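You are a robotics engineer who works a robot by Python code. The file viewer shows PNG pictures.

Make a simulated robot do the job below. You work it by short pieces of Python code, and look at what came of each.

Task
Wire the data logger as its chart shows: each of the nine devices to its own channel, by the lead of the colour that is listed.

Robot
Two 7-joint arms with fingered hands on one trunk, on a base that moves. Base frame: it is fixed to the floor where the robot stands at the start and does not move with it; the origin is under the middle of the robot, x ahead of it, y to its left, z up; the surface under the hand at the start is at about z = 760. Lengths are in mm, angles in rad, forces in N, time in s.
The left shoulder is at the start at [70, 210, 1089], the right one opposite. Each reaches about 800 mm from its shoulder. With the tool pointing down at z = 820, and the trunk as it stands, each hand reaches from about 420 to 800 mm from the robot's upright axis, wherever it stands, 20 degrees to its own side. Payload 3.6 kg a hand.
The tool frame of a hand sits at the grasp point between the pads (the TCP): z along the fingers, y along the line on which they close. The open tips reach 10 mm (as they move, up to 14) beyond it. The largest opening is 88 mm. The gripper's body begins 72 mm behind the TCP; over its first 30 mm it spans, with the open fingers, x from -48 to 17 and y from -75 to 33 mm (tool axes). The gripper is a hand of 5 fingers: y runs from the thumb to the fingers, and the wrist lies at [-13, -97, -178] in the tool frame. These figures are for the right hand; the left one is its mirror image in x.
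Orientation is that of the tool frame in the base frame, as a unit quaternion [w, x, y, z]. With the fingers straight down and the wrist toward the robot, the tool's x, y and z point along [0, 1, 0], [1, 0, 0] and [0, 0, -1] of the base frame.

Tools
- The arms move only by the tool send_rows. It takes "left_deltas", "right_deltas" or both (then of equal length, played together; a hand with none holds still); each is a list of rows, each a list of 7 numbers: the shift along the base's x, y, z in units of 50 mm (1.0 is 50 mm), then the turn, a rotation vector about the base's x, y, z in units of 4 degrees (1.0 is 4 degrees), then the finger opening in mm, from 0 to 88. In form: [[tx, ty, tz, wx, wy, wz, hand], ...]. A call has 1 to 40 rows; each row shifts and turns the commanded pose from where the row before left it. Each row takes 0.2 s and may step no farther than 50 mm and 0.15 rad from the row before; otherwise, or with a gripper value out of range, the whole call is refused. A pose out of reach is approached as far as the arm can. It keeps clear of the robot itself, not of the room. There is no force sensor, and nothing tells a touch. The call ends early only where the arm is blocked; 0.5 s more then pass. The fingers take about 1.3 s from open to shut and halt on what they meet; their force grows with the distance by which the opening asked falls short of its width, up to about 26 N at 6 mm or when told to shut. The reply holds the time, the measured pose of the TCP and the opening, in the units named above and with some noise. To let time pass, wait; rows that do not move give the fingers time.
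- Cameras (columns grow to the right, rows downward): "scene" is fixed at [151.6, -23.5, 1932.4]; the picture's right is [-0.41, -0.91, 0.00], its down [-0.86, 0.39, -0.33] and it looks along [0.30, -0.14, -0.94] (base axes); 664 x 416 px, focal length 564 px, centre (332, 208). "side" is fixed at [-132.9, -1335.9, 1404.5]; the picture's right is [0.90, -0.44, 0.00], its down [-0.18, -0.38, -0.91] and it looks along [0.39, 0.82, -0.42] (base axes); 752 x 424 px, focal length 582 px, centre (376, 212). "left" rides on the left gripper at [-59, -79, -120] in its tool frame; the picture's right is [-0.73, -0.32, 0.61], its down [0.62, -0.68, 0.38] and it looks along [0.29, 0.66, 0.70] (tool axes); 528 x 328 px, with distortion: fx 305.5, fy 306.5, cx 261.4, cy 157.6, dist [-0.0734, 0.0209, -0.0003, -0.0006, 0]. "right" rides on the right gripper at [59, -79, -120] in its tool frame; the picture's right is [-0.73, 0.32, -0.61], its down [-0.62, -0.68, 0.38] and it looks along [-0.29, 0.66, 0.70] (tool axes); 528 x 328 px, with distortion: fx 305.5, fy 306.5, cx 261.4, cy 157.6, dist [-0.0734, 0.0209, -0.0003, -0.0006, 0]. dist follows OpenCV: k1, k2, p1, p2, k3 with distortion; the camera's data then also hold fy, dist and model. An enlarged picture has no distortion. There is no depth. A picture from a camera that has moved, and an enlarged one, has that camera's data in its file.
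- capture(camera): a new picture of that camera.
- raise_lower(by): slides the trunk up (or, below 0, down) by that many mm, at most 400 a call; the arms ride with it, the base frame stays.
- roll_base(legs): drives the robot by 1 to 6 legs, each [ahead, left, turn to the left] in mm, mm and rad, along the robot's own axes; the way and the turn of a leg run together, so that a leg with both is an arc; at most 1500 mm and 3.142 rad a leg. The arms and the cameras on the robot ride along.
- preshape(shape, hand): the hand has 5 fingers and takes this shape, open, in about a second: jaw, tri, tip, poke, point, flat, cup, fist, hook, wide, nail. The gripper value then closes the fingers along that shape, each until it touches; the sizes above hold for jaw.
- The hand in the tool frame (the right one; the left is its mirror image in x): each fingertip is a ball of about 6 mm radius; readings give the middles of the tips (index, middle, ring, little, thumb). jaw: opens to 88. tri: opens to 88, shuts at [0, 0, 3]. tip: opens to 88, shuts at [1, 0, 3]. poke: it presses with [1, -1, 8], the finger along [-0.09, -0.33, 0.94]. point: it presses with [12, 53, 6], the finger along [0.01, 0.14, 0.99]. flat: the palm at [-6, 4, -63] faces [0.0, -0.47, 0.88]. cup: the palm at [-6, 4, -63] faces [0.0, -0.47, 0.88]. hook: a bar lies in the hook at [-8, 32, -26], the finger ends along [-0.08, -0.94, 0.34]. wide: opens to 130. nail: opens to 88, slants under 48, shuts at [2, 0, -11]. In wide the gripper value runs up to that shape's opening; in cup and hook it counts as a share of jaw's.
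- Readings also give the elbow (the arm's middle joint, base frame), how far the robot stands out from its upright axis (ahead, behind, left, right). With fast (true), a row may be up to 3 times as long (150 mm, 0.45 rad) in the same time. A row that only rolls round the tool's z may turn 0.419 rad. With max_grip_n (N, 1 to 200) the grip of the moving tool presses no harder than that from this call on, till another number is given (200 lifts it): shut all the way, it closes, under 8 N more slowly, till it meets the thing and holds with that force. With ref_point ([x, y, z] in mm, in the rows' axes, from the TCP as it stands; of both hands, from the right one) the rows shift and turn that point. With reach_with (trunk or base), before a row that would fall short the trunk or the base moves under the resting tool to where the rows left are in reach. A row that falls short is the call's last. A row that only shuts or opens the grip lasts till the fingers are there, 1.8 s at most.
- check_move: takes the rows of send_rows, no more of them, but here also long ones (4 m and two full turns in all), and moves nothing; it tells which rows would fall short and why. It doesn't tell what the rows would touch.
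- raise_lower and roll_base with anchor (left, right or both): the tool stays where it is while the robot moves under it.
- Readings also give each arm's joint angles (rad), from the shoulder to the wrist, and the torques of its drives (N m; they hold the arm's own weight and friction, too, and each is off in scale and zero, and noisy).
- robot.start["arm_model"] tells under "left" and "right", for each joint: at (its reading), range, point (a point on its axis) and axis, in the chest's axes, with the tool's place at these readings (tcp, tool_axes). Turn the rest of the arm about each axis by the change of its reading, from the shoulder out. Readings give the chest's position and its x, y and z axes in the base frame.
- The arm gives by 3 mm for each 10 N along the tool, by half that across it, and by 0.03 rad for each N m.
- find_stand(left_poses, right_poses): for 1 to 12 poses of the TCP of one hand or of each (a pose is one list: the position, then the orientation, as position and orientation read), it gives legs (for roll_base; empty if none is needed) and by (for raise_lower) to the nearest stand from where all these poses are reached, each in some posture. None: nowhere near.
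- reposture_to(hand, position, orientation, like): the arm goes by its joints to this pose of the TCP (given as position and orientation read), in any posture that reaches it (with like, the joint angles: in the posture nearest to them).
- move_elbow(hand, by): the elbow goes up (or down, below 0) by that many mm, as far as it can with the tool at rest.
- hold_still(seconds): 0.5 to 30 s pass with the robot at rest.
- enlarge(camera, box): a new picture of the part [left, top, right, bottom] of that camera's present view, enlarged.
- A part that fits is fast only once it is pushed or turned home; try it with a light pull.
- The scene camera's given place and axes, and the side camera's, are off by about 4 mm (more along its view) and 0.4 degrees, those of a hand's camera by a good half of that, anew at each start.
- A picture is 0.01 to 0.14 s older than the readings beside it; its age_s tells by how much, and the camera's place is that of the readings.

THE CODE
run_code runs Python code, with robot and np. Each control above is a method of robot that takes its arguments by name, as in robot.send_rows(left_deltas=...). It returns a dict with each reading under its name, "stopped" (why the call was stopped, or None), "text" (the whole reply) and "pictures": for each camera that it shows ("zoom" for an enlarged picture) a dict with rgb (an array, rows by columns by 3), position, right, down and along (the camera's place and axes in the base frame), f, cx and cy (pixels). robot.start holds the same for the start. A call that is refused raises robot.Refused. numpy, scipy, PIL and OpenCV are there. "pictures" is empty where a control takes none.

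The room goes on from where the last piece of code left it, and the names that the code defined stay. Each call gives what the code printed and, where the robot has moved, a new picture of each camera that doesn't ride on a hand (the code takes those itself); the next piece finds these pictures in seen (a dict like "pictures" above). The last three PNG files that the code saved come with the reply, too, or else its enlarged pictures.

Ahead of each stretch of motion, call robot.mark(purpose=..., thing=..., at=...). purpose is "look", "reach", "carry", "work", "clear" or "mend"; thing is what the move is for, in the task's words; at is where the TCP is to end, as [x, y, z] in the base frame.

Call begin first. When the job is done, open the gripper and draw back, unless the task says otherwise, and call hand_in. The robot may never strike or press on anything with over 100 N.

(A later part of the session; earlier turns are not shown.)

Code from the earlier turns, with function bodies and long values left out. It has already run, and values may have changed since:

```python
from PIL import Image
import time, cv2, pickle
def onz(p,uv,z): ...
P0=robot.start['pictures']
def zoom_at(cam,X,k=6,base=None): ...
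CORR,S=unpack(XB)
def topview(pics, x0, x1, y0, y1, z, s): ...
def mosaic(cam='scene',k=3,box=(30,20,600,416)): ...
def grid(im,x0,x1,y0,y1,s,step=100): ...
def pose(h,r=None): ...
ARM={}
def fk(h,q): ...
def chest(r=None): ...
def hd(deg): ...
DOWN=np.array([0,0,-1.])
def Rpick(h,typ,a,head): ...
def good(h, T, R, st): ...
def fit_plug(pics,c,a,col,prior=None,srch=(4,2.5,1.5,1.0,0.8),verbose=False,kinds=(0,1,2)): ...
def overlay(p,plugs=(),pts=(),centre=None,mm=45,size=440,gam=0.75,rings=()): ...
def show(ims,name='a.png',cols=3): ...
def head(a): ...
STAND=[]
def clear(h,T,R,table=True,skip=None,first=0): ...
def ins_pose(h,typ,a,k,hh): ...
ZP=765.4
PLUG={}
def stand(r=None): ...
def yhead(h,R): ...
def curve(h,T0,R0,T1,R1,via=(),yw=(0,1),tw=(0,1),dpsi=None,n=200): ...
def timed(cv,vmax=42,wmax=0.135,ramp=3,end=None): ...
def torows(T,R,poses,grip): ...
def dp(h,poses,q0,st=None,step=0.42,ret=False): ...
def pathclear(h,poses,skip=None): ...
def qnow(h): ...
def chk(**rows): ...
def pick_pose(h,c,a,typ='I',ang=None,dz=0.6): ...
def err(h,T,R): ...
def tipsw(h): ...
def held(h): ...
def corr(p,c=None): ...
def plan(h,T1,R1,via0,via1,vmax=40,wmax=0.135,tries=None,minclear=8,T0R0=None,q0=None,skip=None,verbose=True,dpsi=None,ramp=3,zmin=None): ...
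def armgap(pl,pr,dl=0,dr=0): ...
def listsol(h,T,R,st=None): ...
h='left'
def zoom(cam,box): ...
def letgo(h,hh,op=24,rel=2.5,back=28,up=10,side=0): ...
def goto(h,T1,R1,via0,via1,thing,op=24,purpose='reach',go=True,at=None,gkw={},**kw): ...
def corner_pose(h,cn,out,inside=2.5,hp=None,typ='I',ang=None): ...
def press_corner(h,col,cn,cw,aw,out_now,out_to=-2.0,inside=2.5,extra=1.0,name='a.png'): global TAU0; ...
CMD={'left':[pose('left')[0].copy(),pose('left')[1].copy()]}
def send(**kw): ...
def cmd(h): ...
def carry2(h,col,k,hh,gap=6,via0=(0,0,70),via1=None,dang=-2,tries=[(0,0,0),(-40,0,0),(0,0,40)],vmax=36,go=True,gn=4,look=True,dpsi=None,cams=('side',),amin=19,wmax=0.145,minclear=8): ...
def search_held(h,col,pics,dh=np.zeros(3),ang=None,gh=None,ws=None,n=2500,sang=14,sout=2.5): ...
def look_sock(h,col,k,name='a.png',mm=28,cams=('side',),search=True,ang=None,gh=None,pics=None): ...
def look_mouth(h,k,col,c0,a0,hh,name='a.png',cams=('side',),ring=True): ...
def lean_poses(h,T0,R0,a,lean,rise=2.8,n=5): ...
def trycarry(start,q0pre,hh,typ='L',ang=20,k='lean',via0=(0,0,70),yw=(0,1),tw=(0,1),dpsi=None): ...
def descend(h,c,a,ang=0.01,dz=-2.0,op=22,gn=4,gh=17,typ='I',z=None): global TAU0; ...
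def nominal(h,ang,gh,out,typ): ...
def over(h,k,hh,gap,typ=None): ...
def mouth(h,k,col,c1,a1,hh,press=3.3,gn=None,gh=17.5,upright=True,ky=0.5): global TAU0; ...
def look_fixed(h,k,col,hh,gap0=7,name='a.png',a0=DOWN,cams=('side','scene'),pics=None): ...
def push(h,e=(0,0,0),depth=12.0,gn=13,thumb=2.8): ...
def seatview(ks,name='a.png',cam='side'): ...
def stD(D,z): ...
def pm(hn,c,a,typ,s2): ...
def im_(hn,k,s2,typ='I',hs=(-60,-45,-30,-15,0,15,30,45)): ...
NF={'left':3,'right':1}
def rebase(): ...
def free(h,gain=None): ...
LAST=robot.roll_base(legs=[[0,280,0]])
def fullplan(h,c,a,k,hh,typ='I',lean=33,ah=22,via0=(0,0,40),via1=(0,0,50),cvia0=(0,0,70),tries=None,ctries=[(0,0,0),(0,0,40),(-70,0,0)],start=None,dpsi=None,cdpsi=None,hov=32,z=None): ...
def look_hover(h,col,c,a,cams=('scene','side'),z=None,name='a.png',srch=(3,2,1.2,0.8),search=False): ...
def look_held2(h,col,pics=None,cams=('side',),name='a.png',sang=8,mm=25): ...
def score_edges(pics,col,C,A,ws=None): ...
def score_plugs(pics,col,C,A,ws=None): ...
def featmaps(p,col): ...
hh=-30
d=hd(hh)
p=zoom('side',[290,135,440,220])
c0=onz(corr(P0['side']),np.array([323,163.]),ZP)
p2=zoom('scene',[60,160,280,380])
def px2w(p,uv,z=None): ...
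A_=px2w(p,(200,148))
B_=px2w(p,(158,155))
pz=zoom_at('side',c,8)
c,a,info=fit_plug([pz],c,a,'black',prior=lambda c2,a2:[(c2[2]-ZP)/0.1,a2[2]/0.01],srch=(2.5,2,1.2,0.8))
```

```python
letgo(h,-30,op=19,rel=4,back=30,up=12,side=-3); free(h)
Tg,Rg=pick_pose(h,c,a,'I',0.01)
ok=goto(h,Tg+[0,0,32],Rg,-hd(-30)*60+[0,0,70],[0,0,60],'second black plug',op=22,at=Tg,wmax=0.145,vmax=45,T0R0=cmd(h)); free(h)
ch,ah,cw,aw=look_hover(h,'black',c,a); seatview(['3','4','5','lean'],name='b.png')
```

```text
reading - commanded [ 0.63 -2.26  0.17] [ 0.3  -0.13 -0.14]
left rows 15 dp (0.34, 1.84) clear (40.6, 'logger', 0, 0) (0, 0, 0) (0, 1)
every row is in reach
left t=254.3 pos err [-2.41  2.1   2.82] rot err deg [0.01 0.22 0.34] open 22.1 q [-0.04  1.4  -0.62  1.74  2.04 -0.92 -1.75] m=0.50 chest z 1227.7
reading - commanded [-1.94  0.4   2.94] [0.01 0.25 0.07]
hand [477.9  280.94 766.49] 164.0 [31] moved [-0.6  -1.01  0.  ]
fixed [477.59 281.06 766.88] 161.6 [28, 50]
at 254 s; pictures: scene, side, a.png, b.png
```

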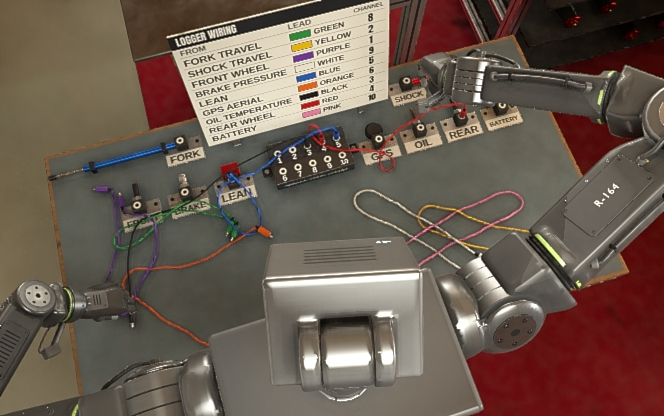

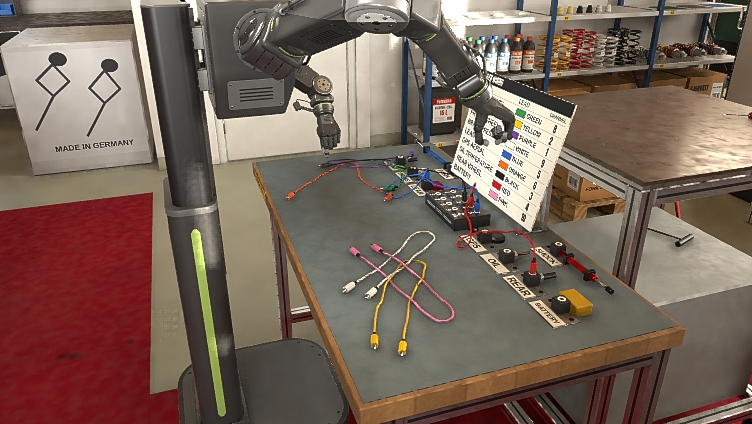

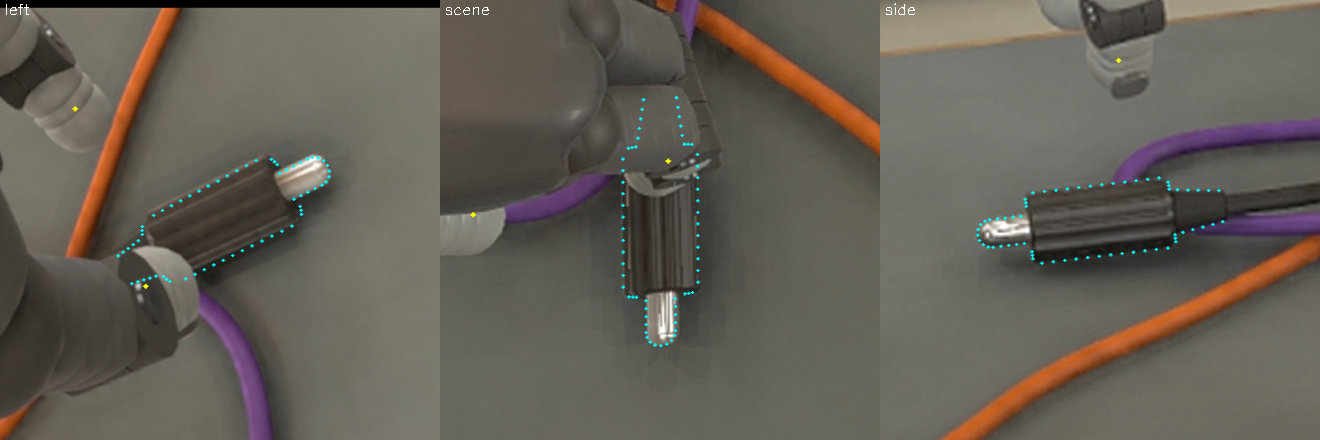

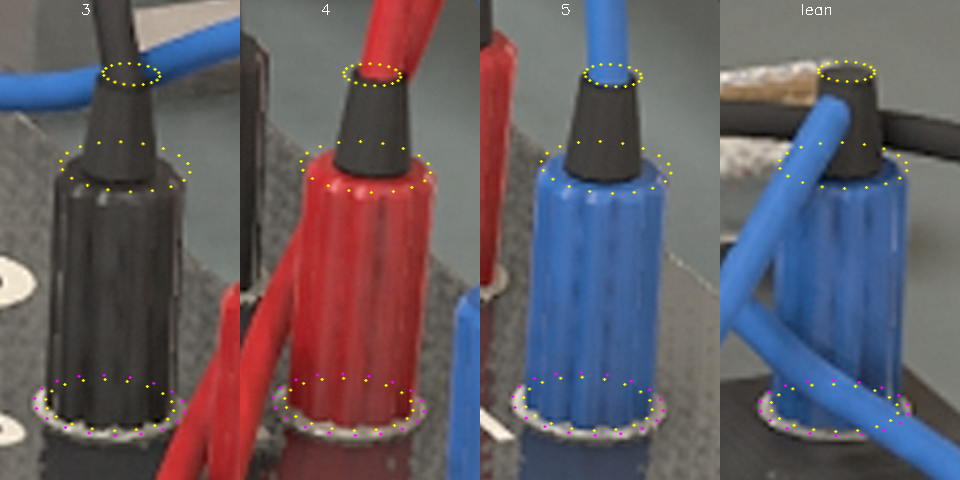

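```python
pics=mosaic('scene',6,box=(85,150,300,330)); im=grid(topview(pics,450,780,-130,370,765,3.0),450,780,-130,370,3.0,50); Image.fromarray(im).save('a.png')
p=zoom('side',[345,140,475,213]); Image.fromarray(cv2.resize(p['rgb'],None,fx=1.8,fy=1.8,interpolation=cv2.INTER_CUBIC)).save('b.png')
```

```text
at 254 s; pictures: a.png, b.png
```

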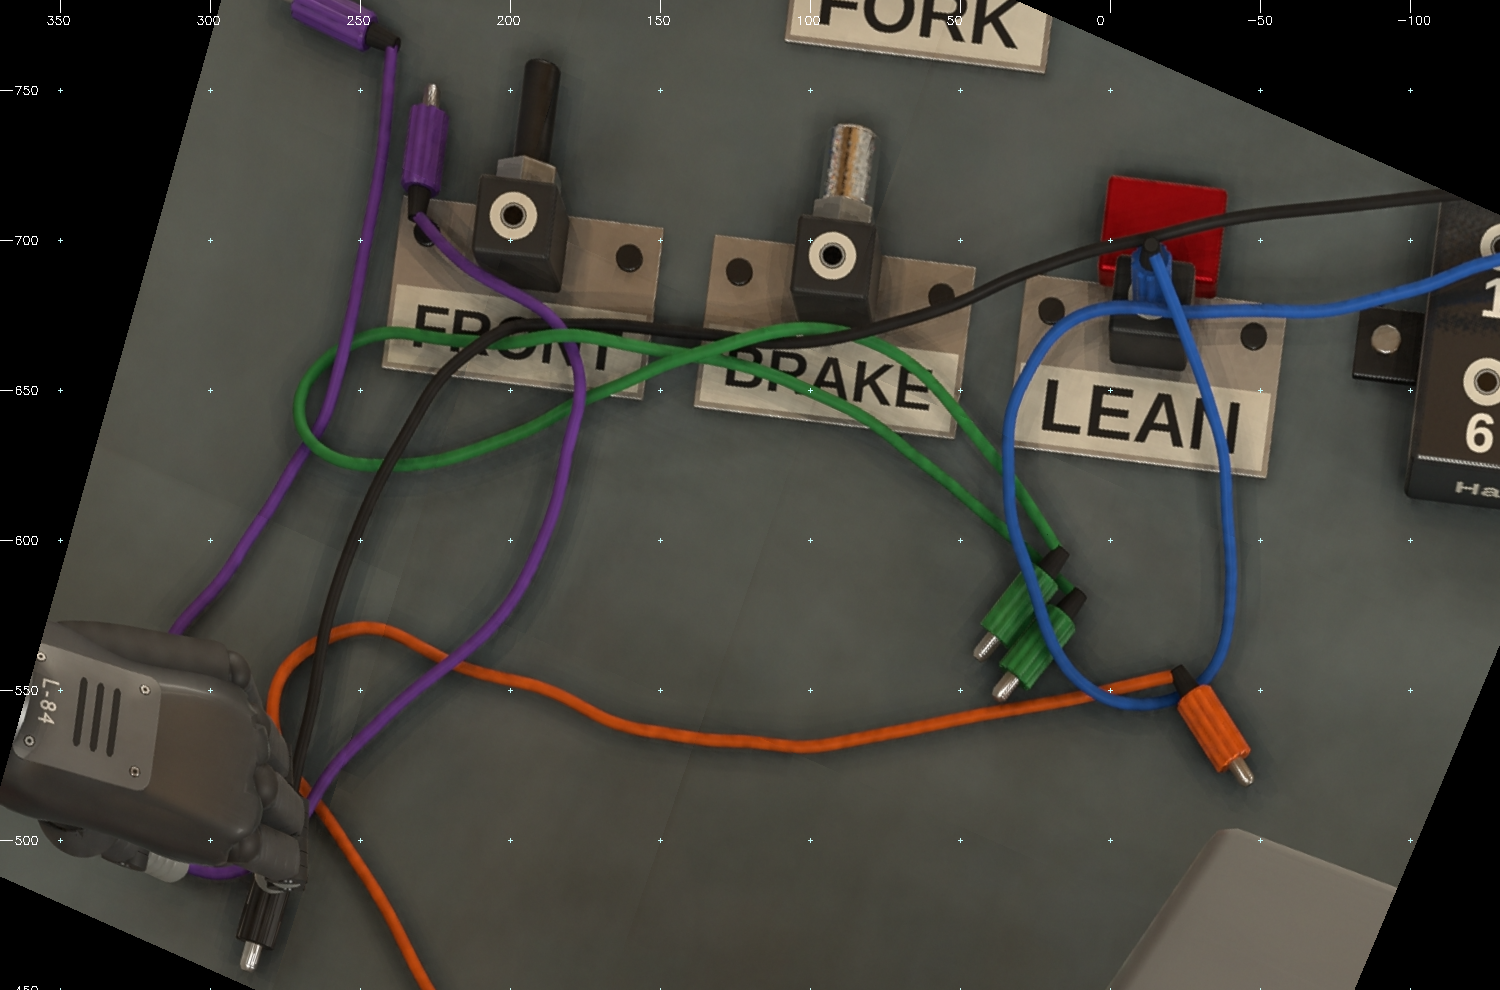

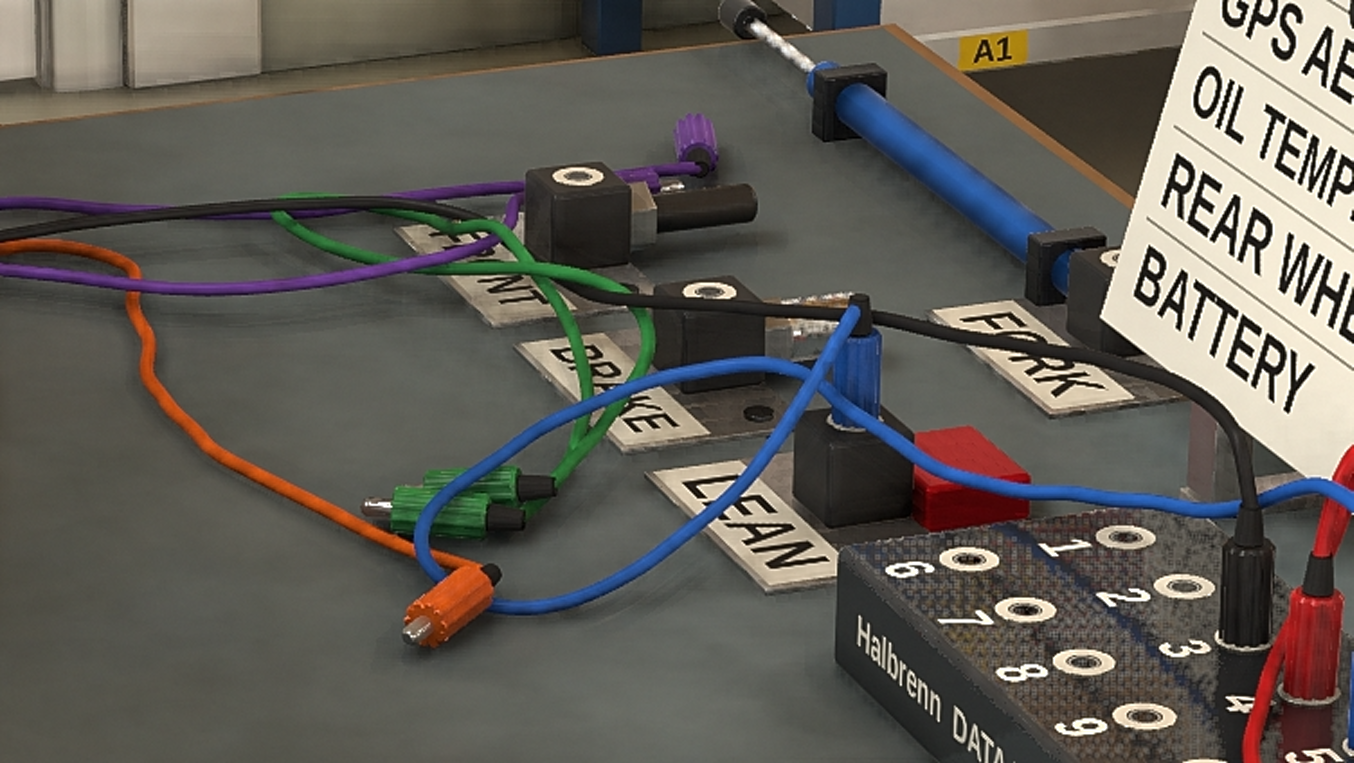

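```python
c=(ch+cw)/2; a=hd(163); Tg,Rg=pick_pose(h,c,a,'I',0.01); Rtop=Rpick(h,'I',-25,178)
LB_=S['lean']+[3,0,32]
pts=[Tg,Tg+[12,-12,70],np.array([525,190,1000.]),np.array([545,50,1140.]),np.array([535,-70,1165.])]
def splineR(h,pts,R0,R1,vmax=42,ramp=2.5,end=3):
    from scipy.interpolate import PchipInterpolator
    pts=np.array(pts,float); L=np.r_[0,np.cumsum(np.linalg.norm(np.diff(pts,axis=0),axis=1))]; f=PchipInterpolator(L,pts); cv=curve(h,pts[0],R0,pts[-1],R1,n=150)
    return timed([(f(s),c_[1]) for s,c_ in zip(np.linspace(0,L[-1],150),cv)],vmax=vmax,wmax=0.145,ramp=ramp,end=end)
ps=splineR(h,pts,Rg,Rtop); print(len(ps),dp(h,[(Tg,Rg)]+ps,qnow(h)),[int(np.linalg.norm(p[0]-[0,0,20]-LB_)) for p in ps],pathclear(h,ps[1:]))
Tl,Rl=pick_pose(h,np.array([500,-190,ZP]),hd(178),'I',0.01)
ps2=splineR(h,[pts[-1],[480,-150,1080],[450,-185,900],Tl+[-8,0,35],Tl],Rtop,Rl); print(len(ps2),dp(h,[(Tg,Rg)]+ps+ps2,qnow(h)))
print(chk(left_deltas=torows(*cmd(h),[(Tg,Rg)]+ps+ps2,0)[:40])); print('right pick',[(hp,round(pm('right',np.array([500,-190,ZP]),hd(hp),'I',stand()),2)) for hp in (100,130,160,180,200,230)])
```

```text
17 (0.16, 3.97) [354, 345, 333, 322, 312, 304, 299, 299, 303, 310, 320, 329, 335, 343, 351, 356, 358] (38.2, 'table', 7, 0)
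14 (0.16, 6.17)
every row is in reach
right pick [(100, np.float64(0.38)), (130, np.float64(0.54)), (160, np.float64(0.6)), (180, np.float64(0.38)), (200, np.float64(0.19)), (230, np.float64(0.0))]
at 254 s; pictures: scene, side
```

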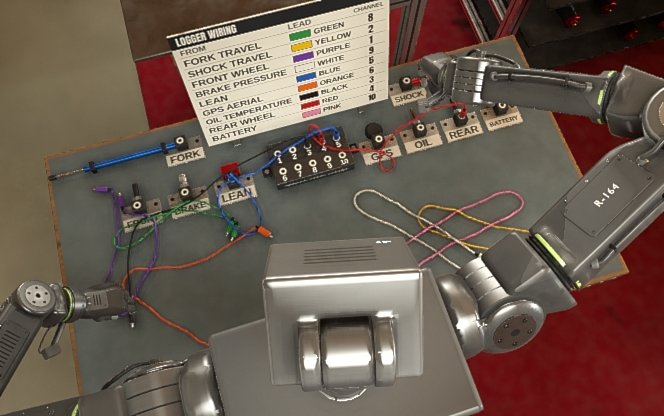

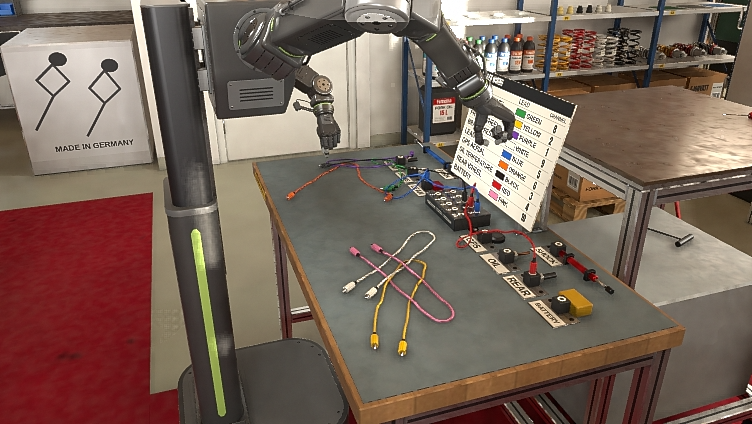

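```python
descend(h,c,a,op=17,gh=11.5,gn=5)
cw,aw,out=look_held2(h,'black',cams=('side',),sang=3)
```

```text
left t=256.5 pos err [ 0.01 -1.64  2.01] rot err deg [-0.   -0.01 -0.25] open 7.2 q [ 0.03  1.25 -0.66  1.63  1.9  -1.06 -1.86] m=0.35 chest z 1228.2
F [ 0.32 -0.16 -5.28] [-1.0, 9.9, 3.0] [-0.2, -11.4, 2.5]
in hand: outward 0.4, pinch above front 10.8, angle -0.5, tips apart 21.3, reading error [ 0.04 -0.11 -0.15]
[-2.1 -2.5 11.2  0.5  0.2] [28] pitch 0.5
at 256 s; pictures: scene, side, a.png
```

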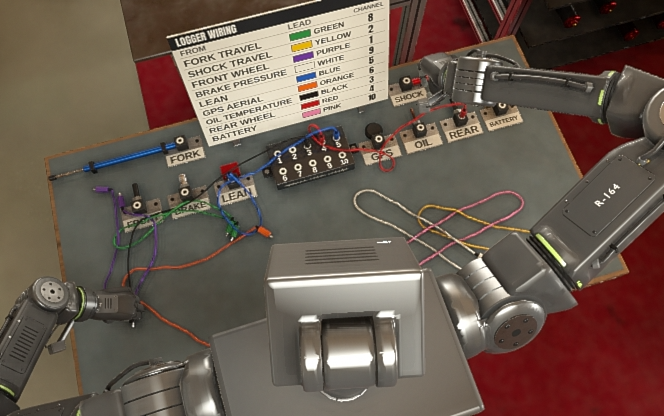

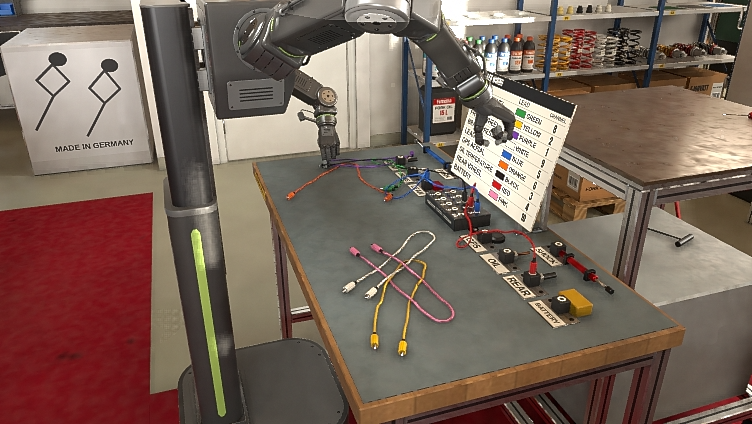

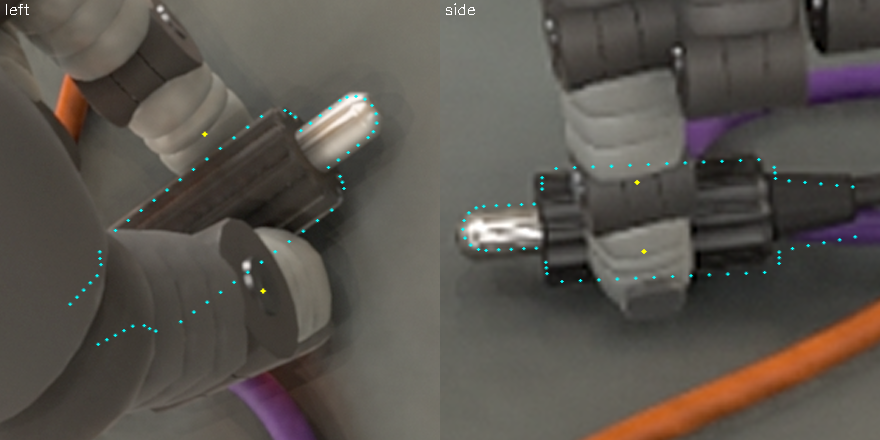

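```python
T0,R0=cmd(h); top=np.array([535,-70,1190.])
ps=splineR(h,[T0,T0+[10,-10,70],[515,200,1000.],[540,55,1150.],top],R0,Rtop,vmax=44)
rows=torows(T0,R0,ps,0); s=chk(left_deltas=rows); print(s)
robot.mark(purpose='carry',thing='black plug over the LEAN plug, toward OIL',at=[500,-190,770])
if s.endswith('every row is in reach'):
    send(left_deltas=rows,max_grip_n=3.5); err(h,top,Rtop); print(LAST[h+'_fingertips'][0],LAST[h+'_fingertips'][4])
    p=zoom('side',[300,0,560,235]); p2=zoom_at(h,held(h)[0],2.5); Image.fromarray(p['rgb']).save('a.png'); Image.fromarray(p2['rgb']).save('b.png')
```

```text
every row is in reach
left t=261.0 pos err [1.2 0.1 0.3] rot err deg [ 0.11 -0.18 -0.09] open 5.9 q [ 1.72  0.72 -1.24  2.26  1.49 -1.21  0.  ] m=0.21 chest z 1226.8
[-0.8, 7.4, 3.1] [-0.8, -7.2, 1.9]
at 262 s; pictures: scene, side, a.png, b.png
```

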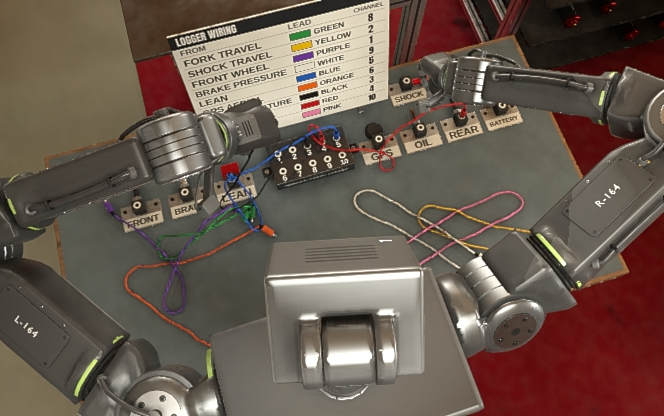

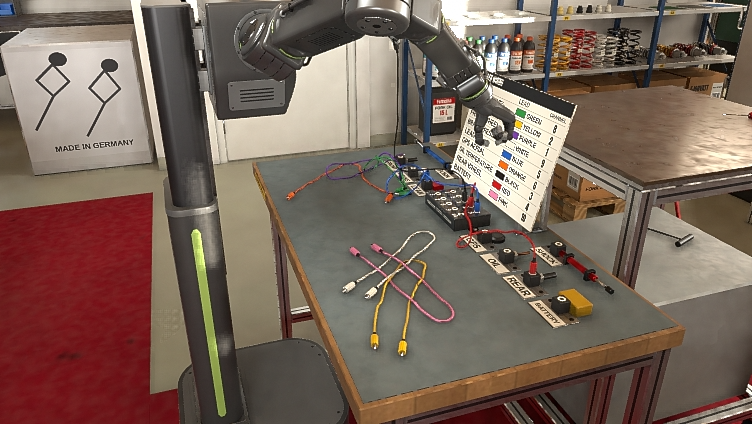

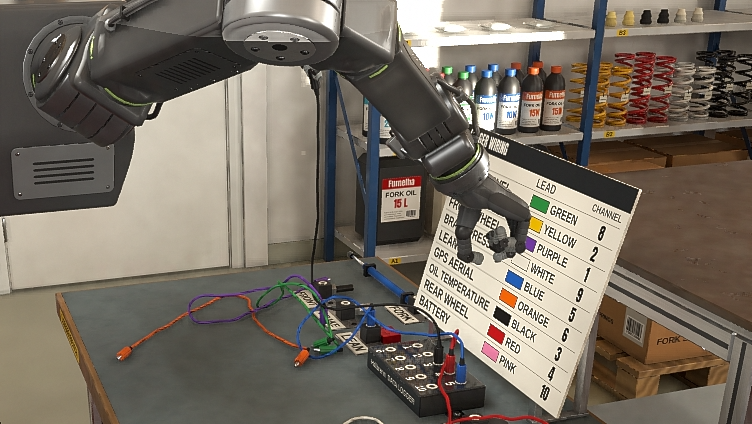

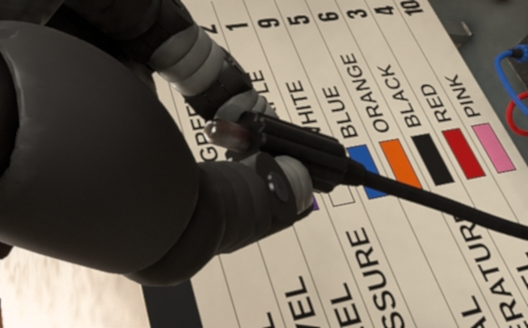

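```python
m=np.mean(tipsw(h),0); pa=zoom('side',[375,140,475,200]); pb=zoom('scene',[195,140,305,240]); pc=zoom_at(h,m,4); pd=zoom_at('side',m-[0,0,10],10)
Image.fromarray(np.hstack([pa['rgb'],cv2.resize(pb['rgb'],(int(pb['rgb'].shape[1]*424/pb['rgb'].shape[0]),424))]) if pa['rgb'].shape[0]==424 else pa['rgb']).save('a.png')
show([overlay(p,[],pts=tipsw(h),centre=m,mm=32,size=500,gam=0.55) for p in (pc,pd)],'b.png'); print(pa['rgb'].shape,pb['rgb'].shape)
```

```text
(424, 752, 3) (416, 664, 3)
at 268 s; pictures: a.png, b.png
```

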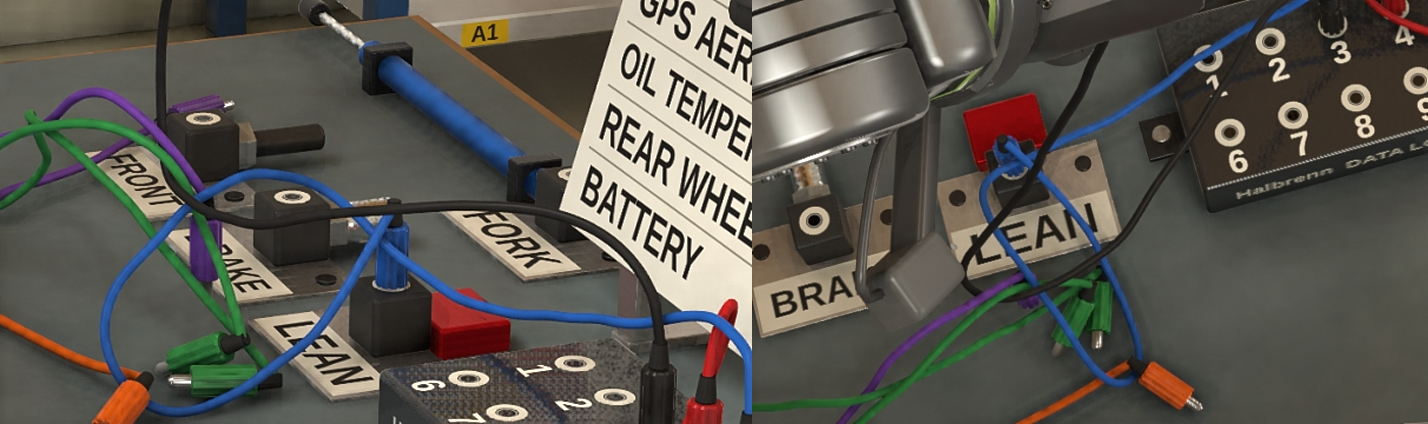

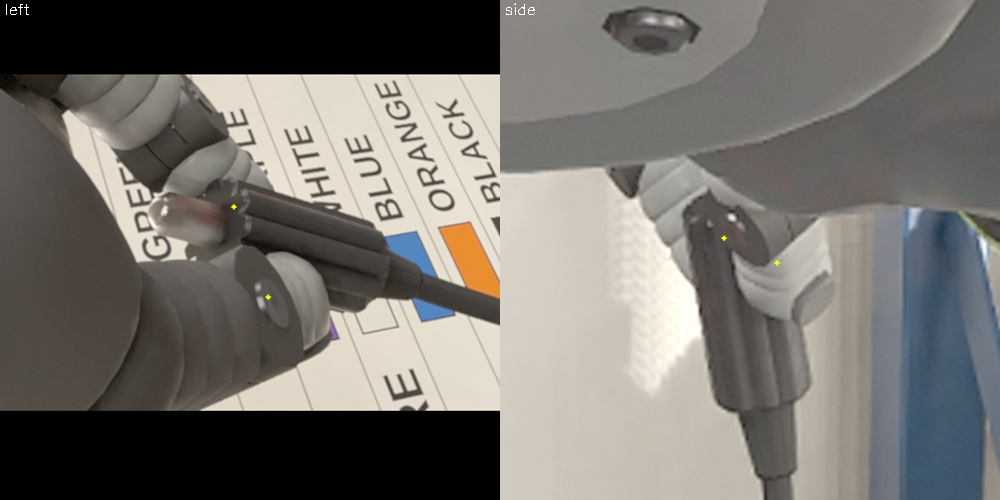

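```python
T0,R0=cmd(h); Tl,Rl=pick_pose(h,np.array([490,-200,ZP]),hd(172),'I',0.01,dz=2.5)
ps=splineR(h,[T0,[530,-150,1090],[545,-210,930],[545,-222,825],[525,-212,786],Tl],R0,Rl,vmax=44,end=4)
rows=torows(T0,R0,ps,0); s=chk(left_deltas=rows); print(s,pathclear(h,ps[:-2]),armgap(ps,None))
if s.endswith('every row is in reach'):
    send(left_deltas=rows); err(h,Tl,Rl); print(LAST[h+'_fingertips'][0],LAST[h+'_fingertips'][4])
    m=np.mean(tipsw(h),0); show([overlay(p,[],pts=tipsw(h),centre=m,mm=50,size=480,gam=0.6) for p in (zoom_at(h,m,2),zoom_at('side',m,6))],'a.png')
```

```text
every row is in reach (10.7, 'table', 7, 11) (117, 5)
left t=276.1 pos err [ 0.29 -0.34 -0.49] rot err deg [ 0.1  -0.13 -0.02] open 0.0 q [ 0.98  0.21 -1.74  1.48  1.18 -0.64 -0.29] m=0.61 chest z 1225.9
[-0.9, 6.0, 3.9] [-0.8, -5.3, 3.1]
at 276 s; pictures: scene, side, a.png
```

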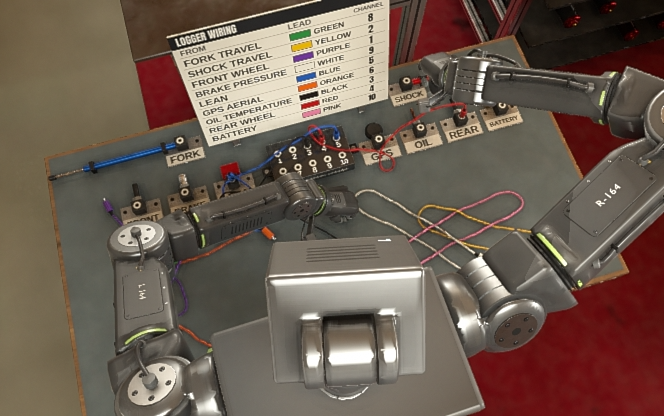

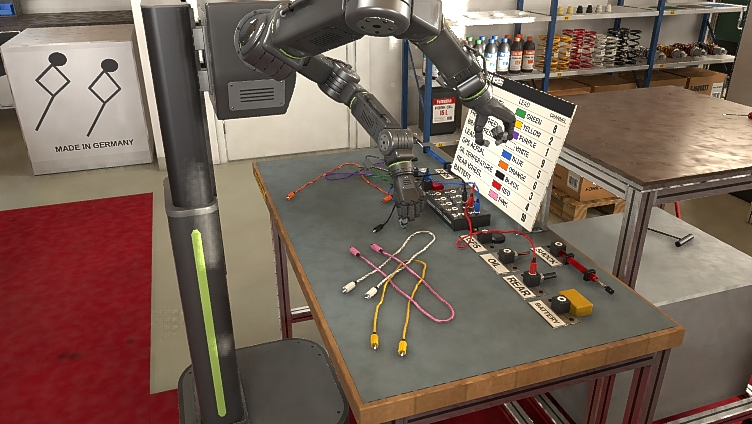

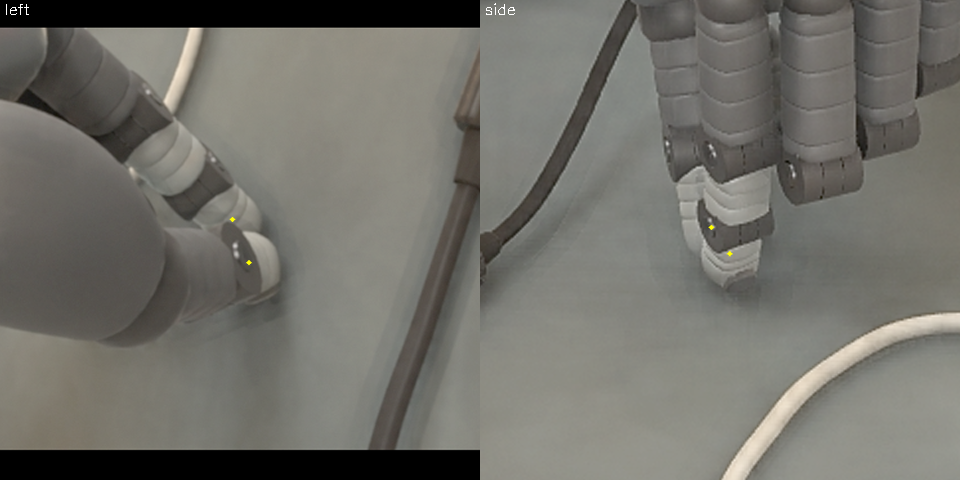

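```python
p=zoom('side',[280,140,460,242]); Image.fromarray(cv2.resize(p['rgb'],None,fx=1.8,fy=1.8,interpolation=cv2.INTER_CUBIC)).save('b.png')
c0=px2w(P0['side'],(373,231)); pz=zoom_at('side',c0,8); ph=zoom_at('left',c0,1.5)
def search_flat(pics,c0,col,sp=10,h0=None,sh=180,z=None,n=4000):
    z=ZP if z is None else z; rs=np.random.default_rng(0); X=np.c_[c0[0]+rs.normal(size=n)*sp,c0[1]+rs.normal(size=n)*sp,(h0 or 0)+rs.uniform(-sh,sh,n)]; sd=np.array([sp,sp,min(sh,40)])
    for it in range(5):
        C=np.c_[X[:,:2],np.full(n,z)]; A=np.c_[np.cos(np.radians(X[:,2])),np.sin(np.radians(X[:,2])),np.zeros(n)]; sc=score_plugs(pics,col,C,A); top=np.argsort(-sc)[:40]; c,a=C[top[0]].copy(),A[top[0]].copy()
        X=X[top[rs.integers(0,40,n)]]+rs.normal(size=(n,3))*sd*0.3*0.55**it
    c,a,info=fit_plug(pics,c,a,col,prior=lambda c2,a2:[(c2[2]-z)/(0.1 if len(pics)==1 else 0.5),a2[2]/0.02],srch=(2,1.5,1.2,0.8)); print(col,c,'%.1f'%head(a),info); return c,a
c,a=search_flat([pz],c0,'black',h0=-140,sh=60); PLUG[('black',0)]=(c,a)
show([overlay(pz,[(c,a)],mm=45),overlay(ph,[(c,a)],mm=70)],'a.png')
print([(hn,typ,round(pm(hn,c,a,typ,stand()),2)) for hn in ('left','right') for typ in 'IL'])
```

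```text
black [ 430.94 -188.38  766.48] -147.3 [48]
[('left', 'I', np.float64(0.45)), ('left', 'L', -1), ('right', 'I', np.float64(0.27)), ('right', 'L', -1)]
at 276 s; pictures: b.png, a.png
```

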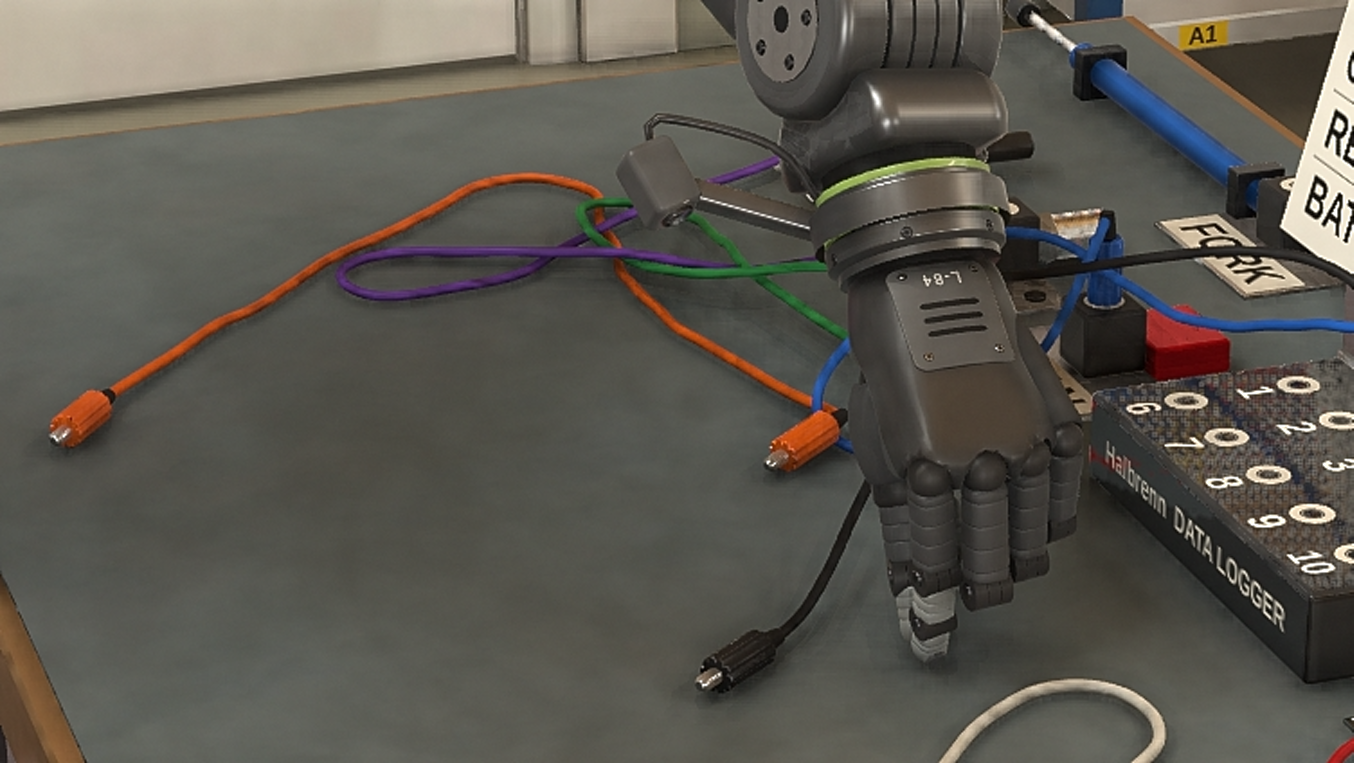

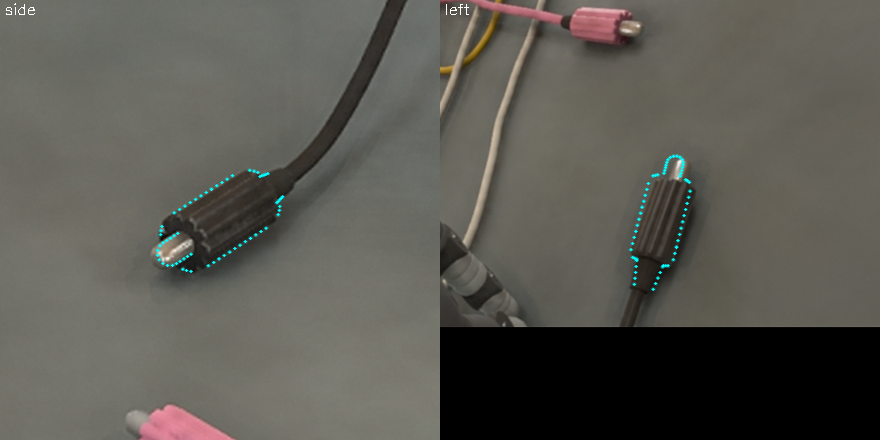

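```python
T0,R0=cmd('left'); Tp=np.array([520,300,900.]); Rp=Rpick('left','I',-20,-165)
pl=plan('left',Tp,Rp,np.array([0,20,130]),np.array([0,-60,10]),T0R0=(T0,R0),wmax=0.145,vmax=46)
h='right'; free(h); p1=fullplan(h,c,a,'oil',0,via0=(0,0,0),via1=(0,-20,80),cvia0=(0,-20,70))
print(armgap(pl,p1,0,0),armgap(pl,p1,0,3))
```

```text
left rows 15 dp (0.26, 2.35) clear (36.5, 'table', 7, 0) (90, 0, 0) (0, 1)
reading - commanded [ 0.9 -1.3 -0.6] [0. 0. 0.]
no path
(218, 1) (218, 1)
at 276 s; pictures: none, as the robot has not moved
```

```python
Tg,Rg=pick_pose(h,c,a,'I',0.01); print(qnow(h),ARM[h]['lim'].round(2).tolist(),yhead(h,pose(h)[1]),yhead(h,Rg))
listsol(h,Tg,Rg); print(); listsol(h,*pick_pose(h,c,a,'I',30)); print(); listsol(h,*ins_pose(h,'I',22,'oil',0))
ps=timed(curve(h,*cmd(h),Tg+[0,0,32],Rg,via=[Tg+[30,-80,120]]),vmax=40,wmax=0.145); print(len(ps),dp(h,ps,qnow(h)),chk(right_deltas=torows(*cmd(h),ps,22)))
```

```text
[-0.63  2.06  0.31  2.12  1.04 -0.68  1.21] [[-1.15, 2.97], [-0.4, 2.57], [-2.57, 2.57], [0.03, 2.51], [-2.86, 2.86], [-1.41, 1.41], [-3.0, 3.0]] -6.57098505969639 122.74397261992524
  0.58 [ 1.11  0.75 -1.91  1.79  1.8  -0.83 -1.48] [ 369. -472. 1106.]
  0.53 [ 1.04  0.77 -1.82  1.79  1.75 -0.89 -1.47] [ 360. -474. 1095.]
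  0.47 [ 0.97  0.78 -1.72  1.79  1.7  -0.94 -1.46] [ 350. -475. 1084.]
  0.40 [ 1.3   0.68 -2.17  1.79 -1.16  0.67  1.58] [ 398. -460. 1139.]
  0.32 [ 1.35  0.65 -2.25  1.79  2.06 -0.62 -1.6 ] [ 407. -454. 1149.]
  0.25 [ 0.67  0.77 -1.33  1.79  1.53 -1.16 -1.45] [ 311. -469. 1039.]
  0.19 [ 0.6   0.75 -1.24  1.79  1.48 -1.22 -1.45] [ 302. -465. 1028.]
  0.14 [ 0.53  0.73 -1.15  1.79  1.44 -1.27 -1.46] [ 293. -459. 1017.]
  0.08 [ 0.47  0.71 -1.06  1.79  1.4  -1.33 -1.46] [ 284. -453. 1007.]
  0.03 [ 0.41  0.68 -0.98  1.79  1.36 -1.38 -1.47] [ 275. -446.  997.]

  0.29 [ 1.32  0.34 -2.27  1.37 -0.77  1.1   1.65] [ 450. -373. 1130.]
  0.24 [ 1.24  0.39 -2.14  1.37  2.24 -1.17 -1.43] [ 439. -385. 1114.]
  0.21 [ 1.2   0.41 -2.06  1.37  2.17 -1.21 -1.4 ] [ 432. -390. 1105.]
  0.16 [ 1.38  0.28 -2.4   1.37  2.52 -1.04 -1.57] [ 460. -359. 1146.]
  0.10 [ 1.41  0.25 -2.46  1.37 -0.55  1.02  1.53] [ 465. -351. 1153.]
  0.05 [ 1.02  0.47 -1.77  1.37  1.94 -1.37 -1.31] [ 406. -401. 1069.]
  0.01 [ 0.97  0.48 -1.69  1.37  1.88 -1.41 -1.29] [ 399. -402. 1060.]

  0.73 [ 0.37  1.05 -0.98  1.23 -0.02  0.69 -0.42] [ 227. -521. 1067.]
  0.72 [ 0.25  1.   -0.77  1.23 -0.23  0.7  -0.29] [ 216. -513. 1051.]
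  0.69 [ 0.16  0.94 -0.58  1.23 -0.43  0.72 -0.17] [ 207. -503. 1035.]
  0.65 [ 0.1   0.87 -0.42  1.23 -0.62  0.76 -0.07] [ 201. -491. 1020.]
  0.56 [ 0.05  0.76 -0.2   1.23 -0.88  0.85  0.06] [ 195. -470.  998.]
  0.49 [ 1.01  1.07 -2.02  1.23 -2.37 -0.81  2.27] [ 285. -531. 1123.]
  0.42 [ 0.03  0.6   0.04  1.23 -1.17  0.99  0.17] [ 197. -438.  972.]
  0.32 [ 1.15  1.03 -2.25  1.23 -2.21 -0.87  2.2 ] [ 302. -528. 1134.]
  0.27 [ 0.06  0.45  0.26  1.23 -1.42  1.15  0.22] [ 208. -404.  951.]
  0.21 [ 1.2   1.01 -2.36  1.23 -2.14 -0.9   2.17] [ 311. -525. 1139.]
20 (-1, 14) right hand would fall short: row 15, 16, 17, 18, 19, 20 (row 15: joint 1, 2 at its end (1 is at the shoulder); short by 5.0 mm and 0.035 rad; another posture of the arm reaches the last pose; with reach_with the robot looks for a place from which the rows are in reach)
at 276 s; pictures: scene, side
```

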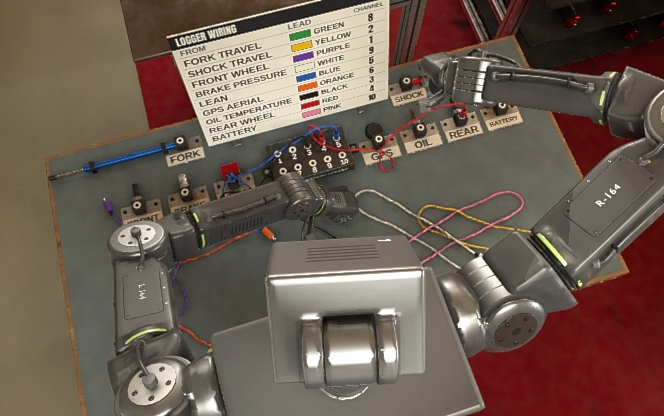

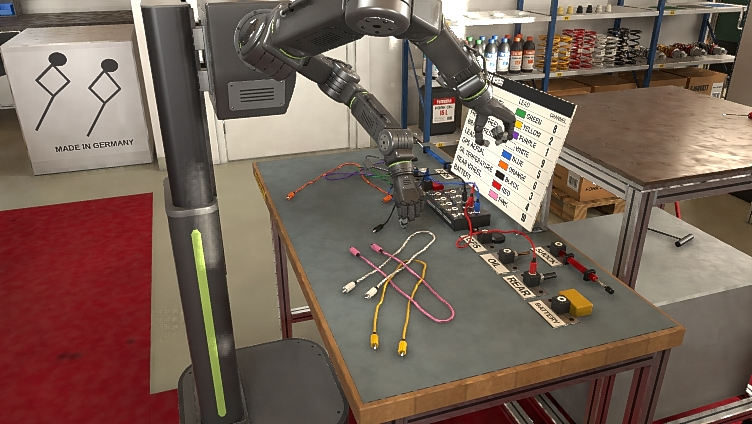

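```python
Th=Tg+[0,0,90]; Q,m_,el=good(h,Th,Rg,stand()); j=np.argmin(np.abs(Q-np.array([1.15,0.85,-1.95,1.95,1.85,-0.7,-1.5])).max(1)); qlike=Q[j]; print(qlike,m_[j]); C0,CR=chest()
for s in np.linspace(0,1,9):
    t,R_,P_,W_=fk(h,qnow(h)*(1-s)+qlike*s); Tw=C0+CR@t; print(Tw.round(0),clear(h,Tw,CR@R_))
```

```text
[ 1.33  0.85 -1.92  2.02  1.86 -0.91 -1.33] 0.4939389723045582
[ 582. -410. 1013.] (143.8, 'chart', 4)
[ 538. -467.  991.] (180.4, 'chart', 4)
[ 498. -477.  954.] (163.7, 'plug rear', 0)
[ 475. -447.  914.] (142.2, 'table', 0)
[ 466. -388.  883.] (111.5, 'table', 0)
[ 463. -317.  866.] (95.9, 'table', 0)
[ 457. -251.  861.] (91.8, 'table', 7)
[ 446. -204.  861.] (90.9, 'table', 7)
[ 433. -186.  860.] (90.0, 'table', 7)
at 276 s; pictures: none, as the robot has not moved
```

```python
robot.mark(purpose='clear',thing='black plug',at=Tp.tolist())
rows=torows(*cmd('left'),pl,22); s=chk(left_deltas=rows); assert s.endswith('every row is in reach'),s
send(left_deltas=rows,max_grip_n=9); free('left')
robot.mark(purpose='reach',thing='second black plug',at=Tg.round(0).tolist())
LAST=robot.preshape(shape='tip',hand='right'); print(LAST['right_gripper_width'],LAST['stopped'])
from scipy.spatial.transform import Rotation as Rot
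def quat(R): x=Rot.from_matrix(R).as_quat(); return [float(x[3]),*map(float,x[:3])]
LAST=robot.reposture_to(hand='right',position=Th.tolist(),orientation=quat(Rg),like=qlike.tolist()); print(LAST['stopped']); err(h,Th,Rg); CMD[h]=[Th.copy(),Rg.copy()]; NF[h]=3; free(h)
ch,ah,cw,aw=look_hover(h,'black',c,a,cams=('side',))
pics=mosaic('scene',5,box=(85,150,330,330)); im=grid(topview(pics,420,790,-260,370,765,2.4),420,790,-260,370,2.4,50); Image.fromarray(im).save('b.png')
```

```text
reading - commanded [-1.  -1.4 -0.1] [-0.26 -0.25 -0.11]
77.5 None
None
right t=284.9 pos err [0.15 0.33 0.32] rot err deg [ 0.01 -0.01 -0.22] open 83.1 q [ 1.28  0.87 -1.85  2.03  1.83 -0.95 -1.32] m=0.47 chest z 1221.7
reading - commanded [0.15 0.33 0.32] [ 0.01 -0.01 -0.22]
hand [ 431.2  -188.1   766.49] -149.6 [30] moved [0.26 0.27 0.  ]
fixed [ 430.85 -188.22  766.46] -146.3 [42]
at 285 s; pictures: scene, side, a.png, b.png
```

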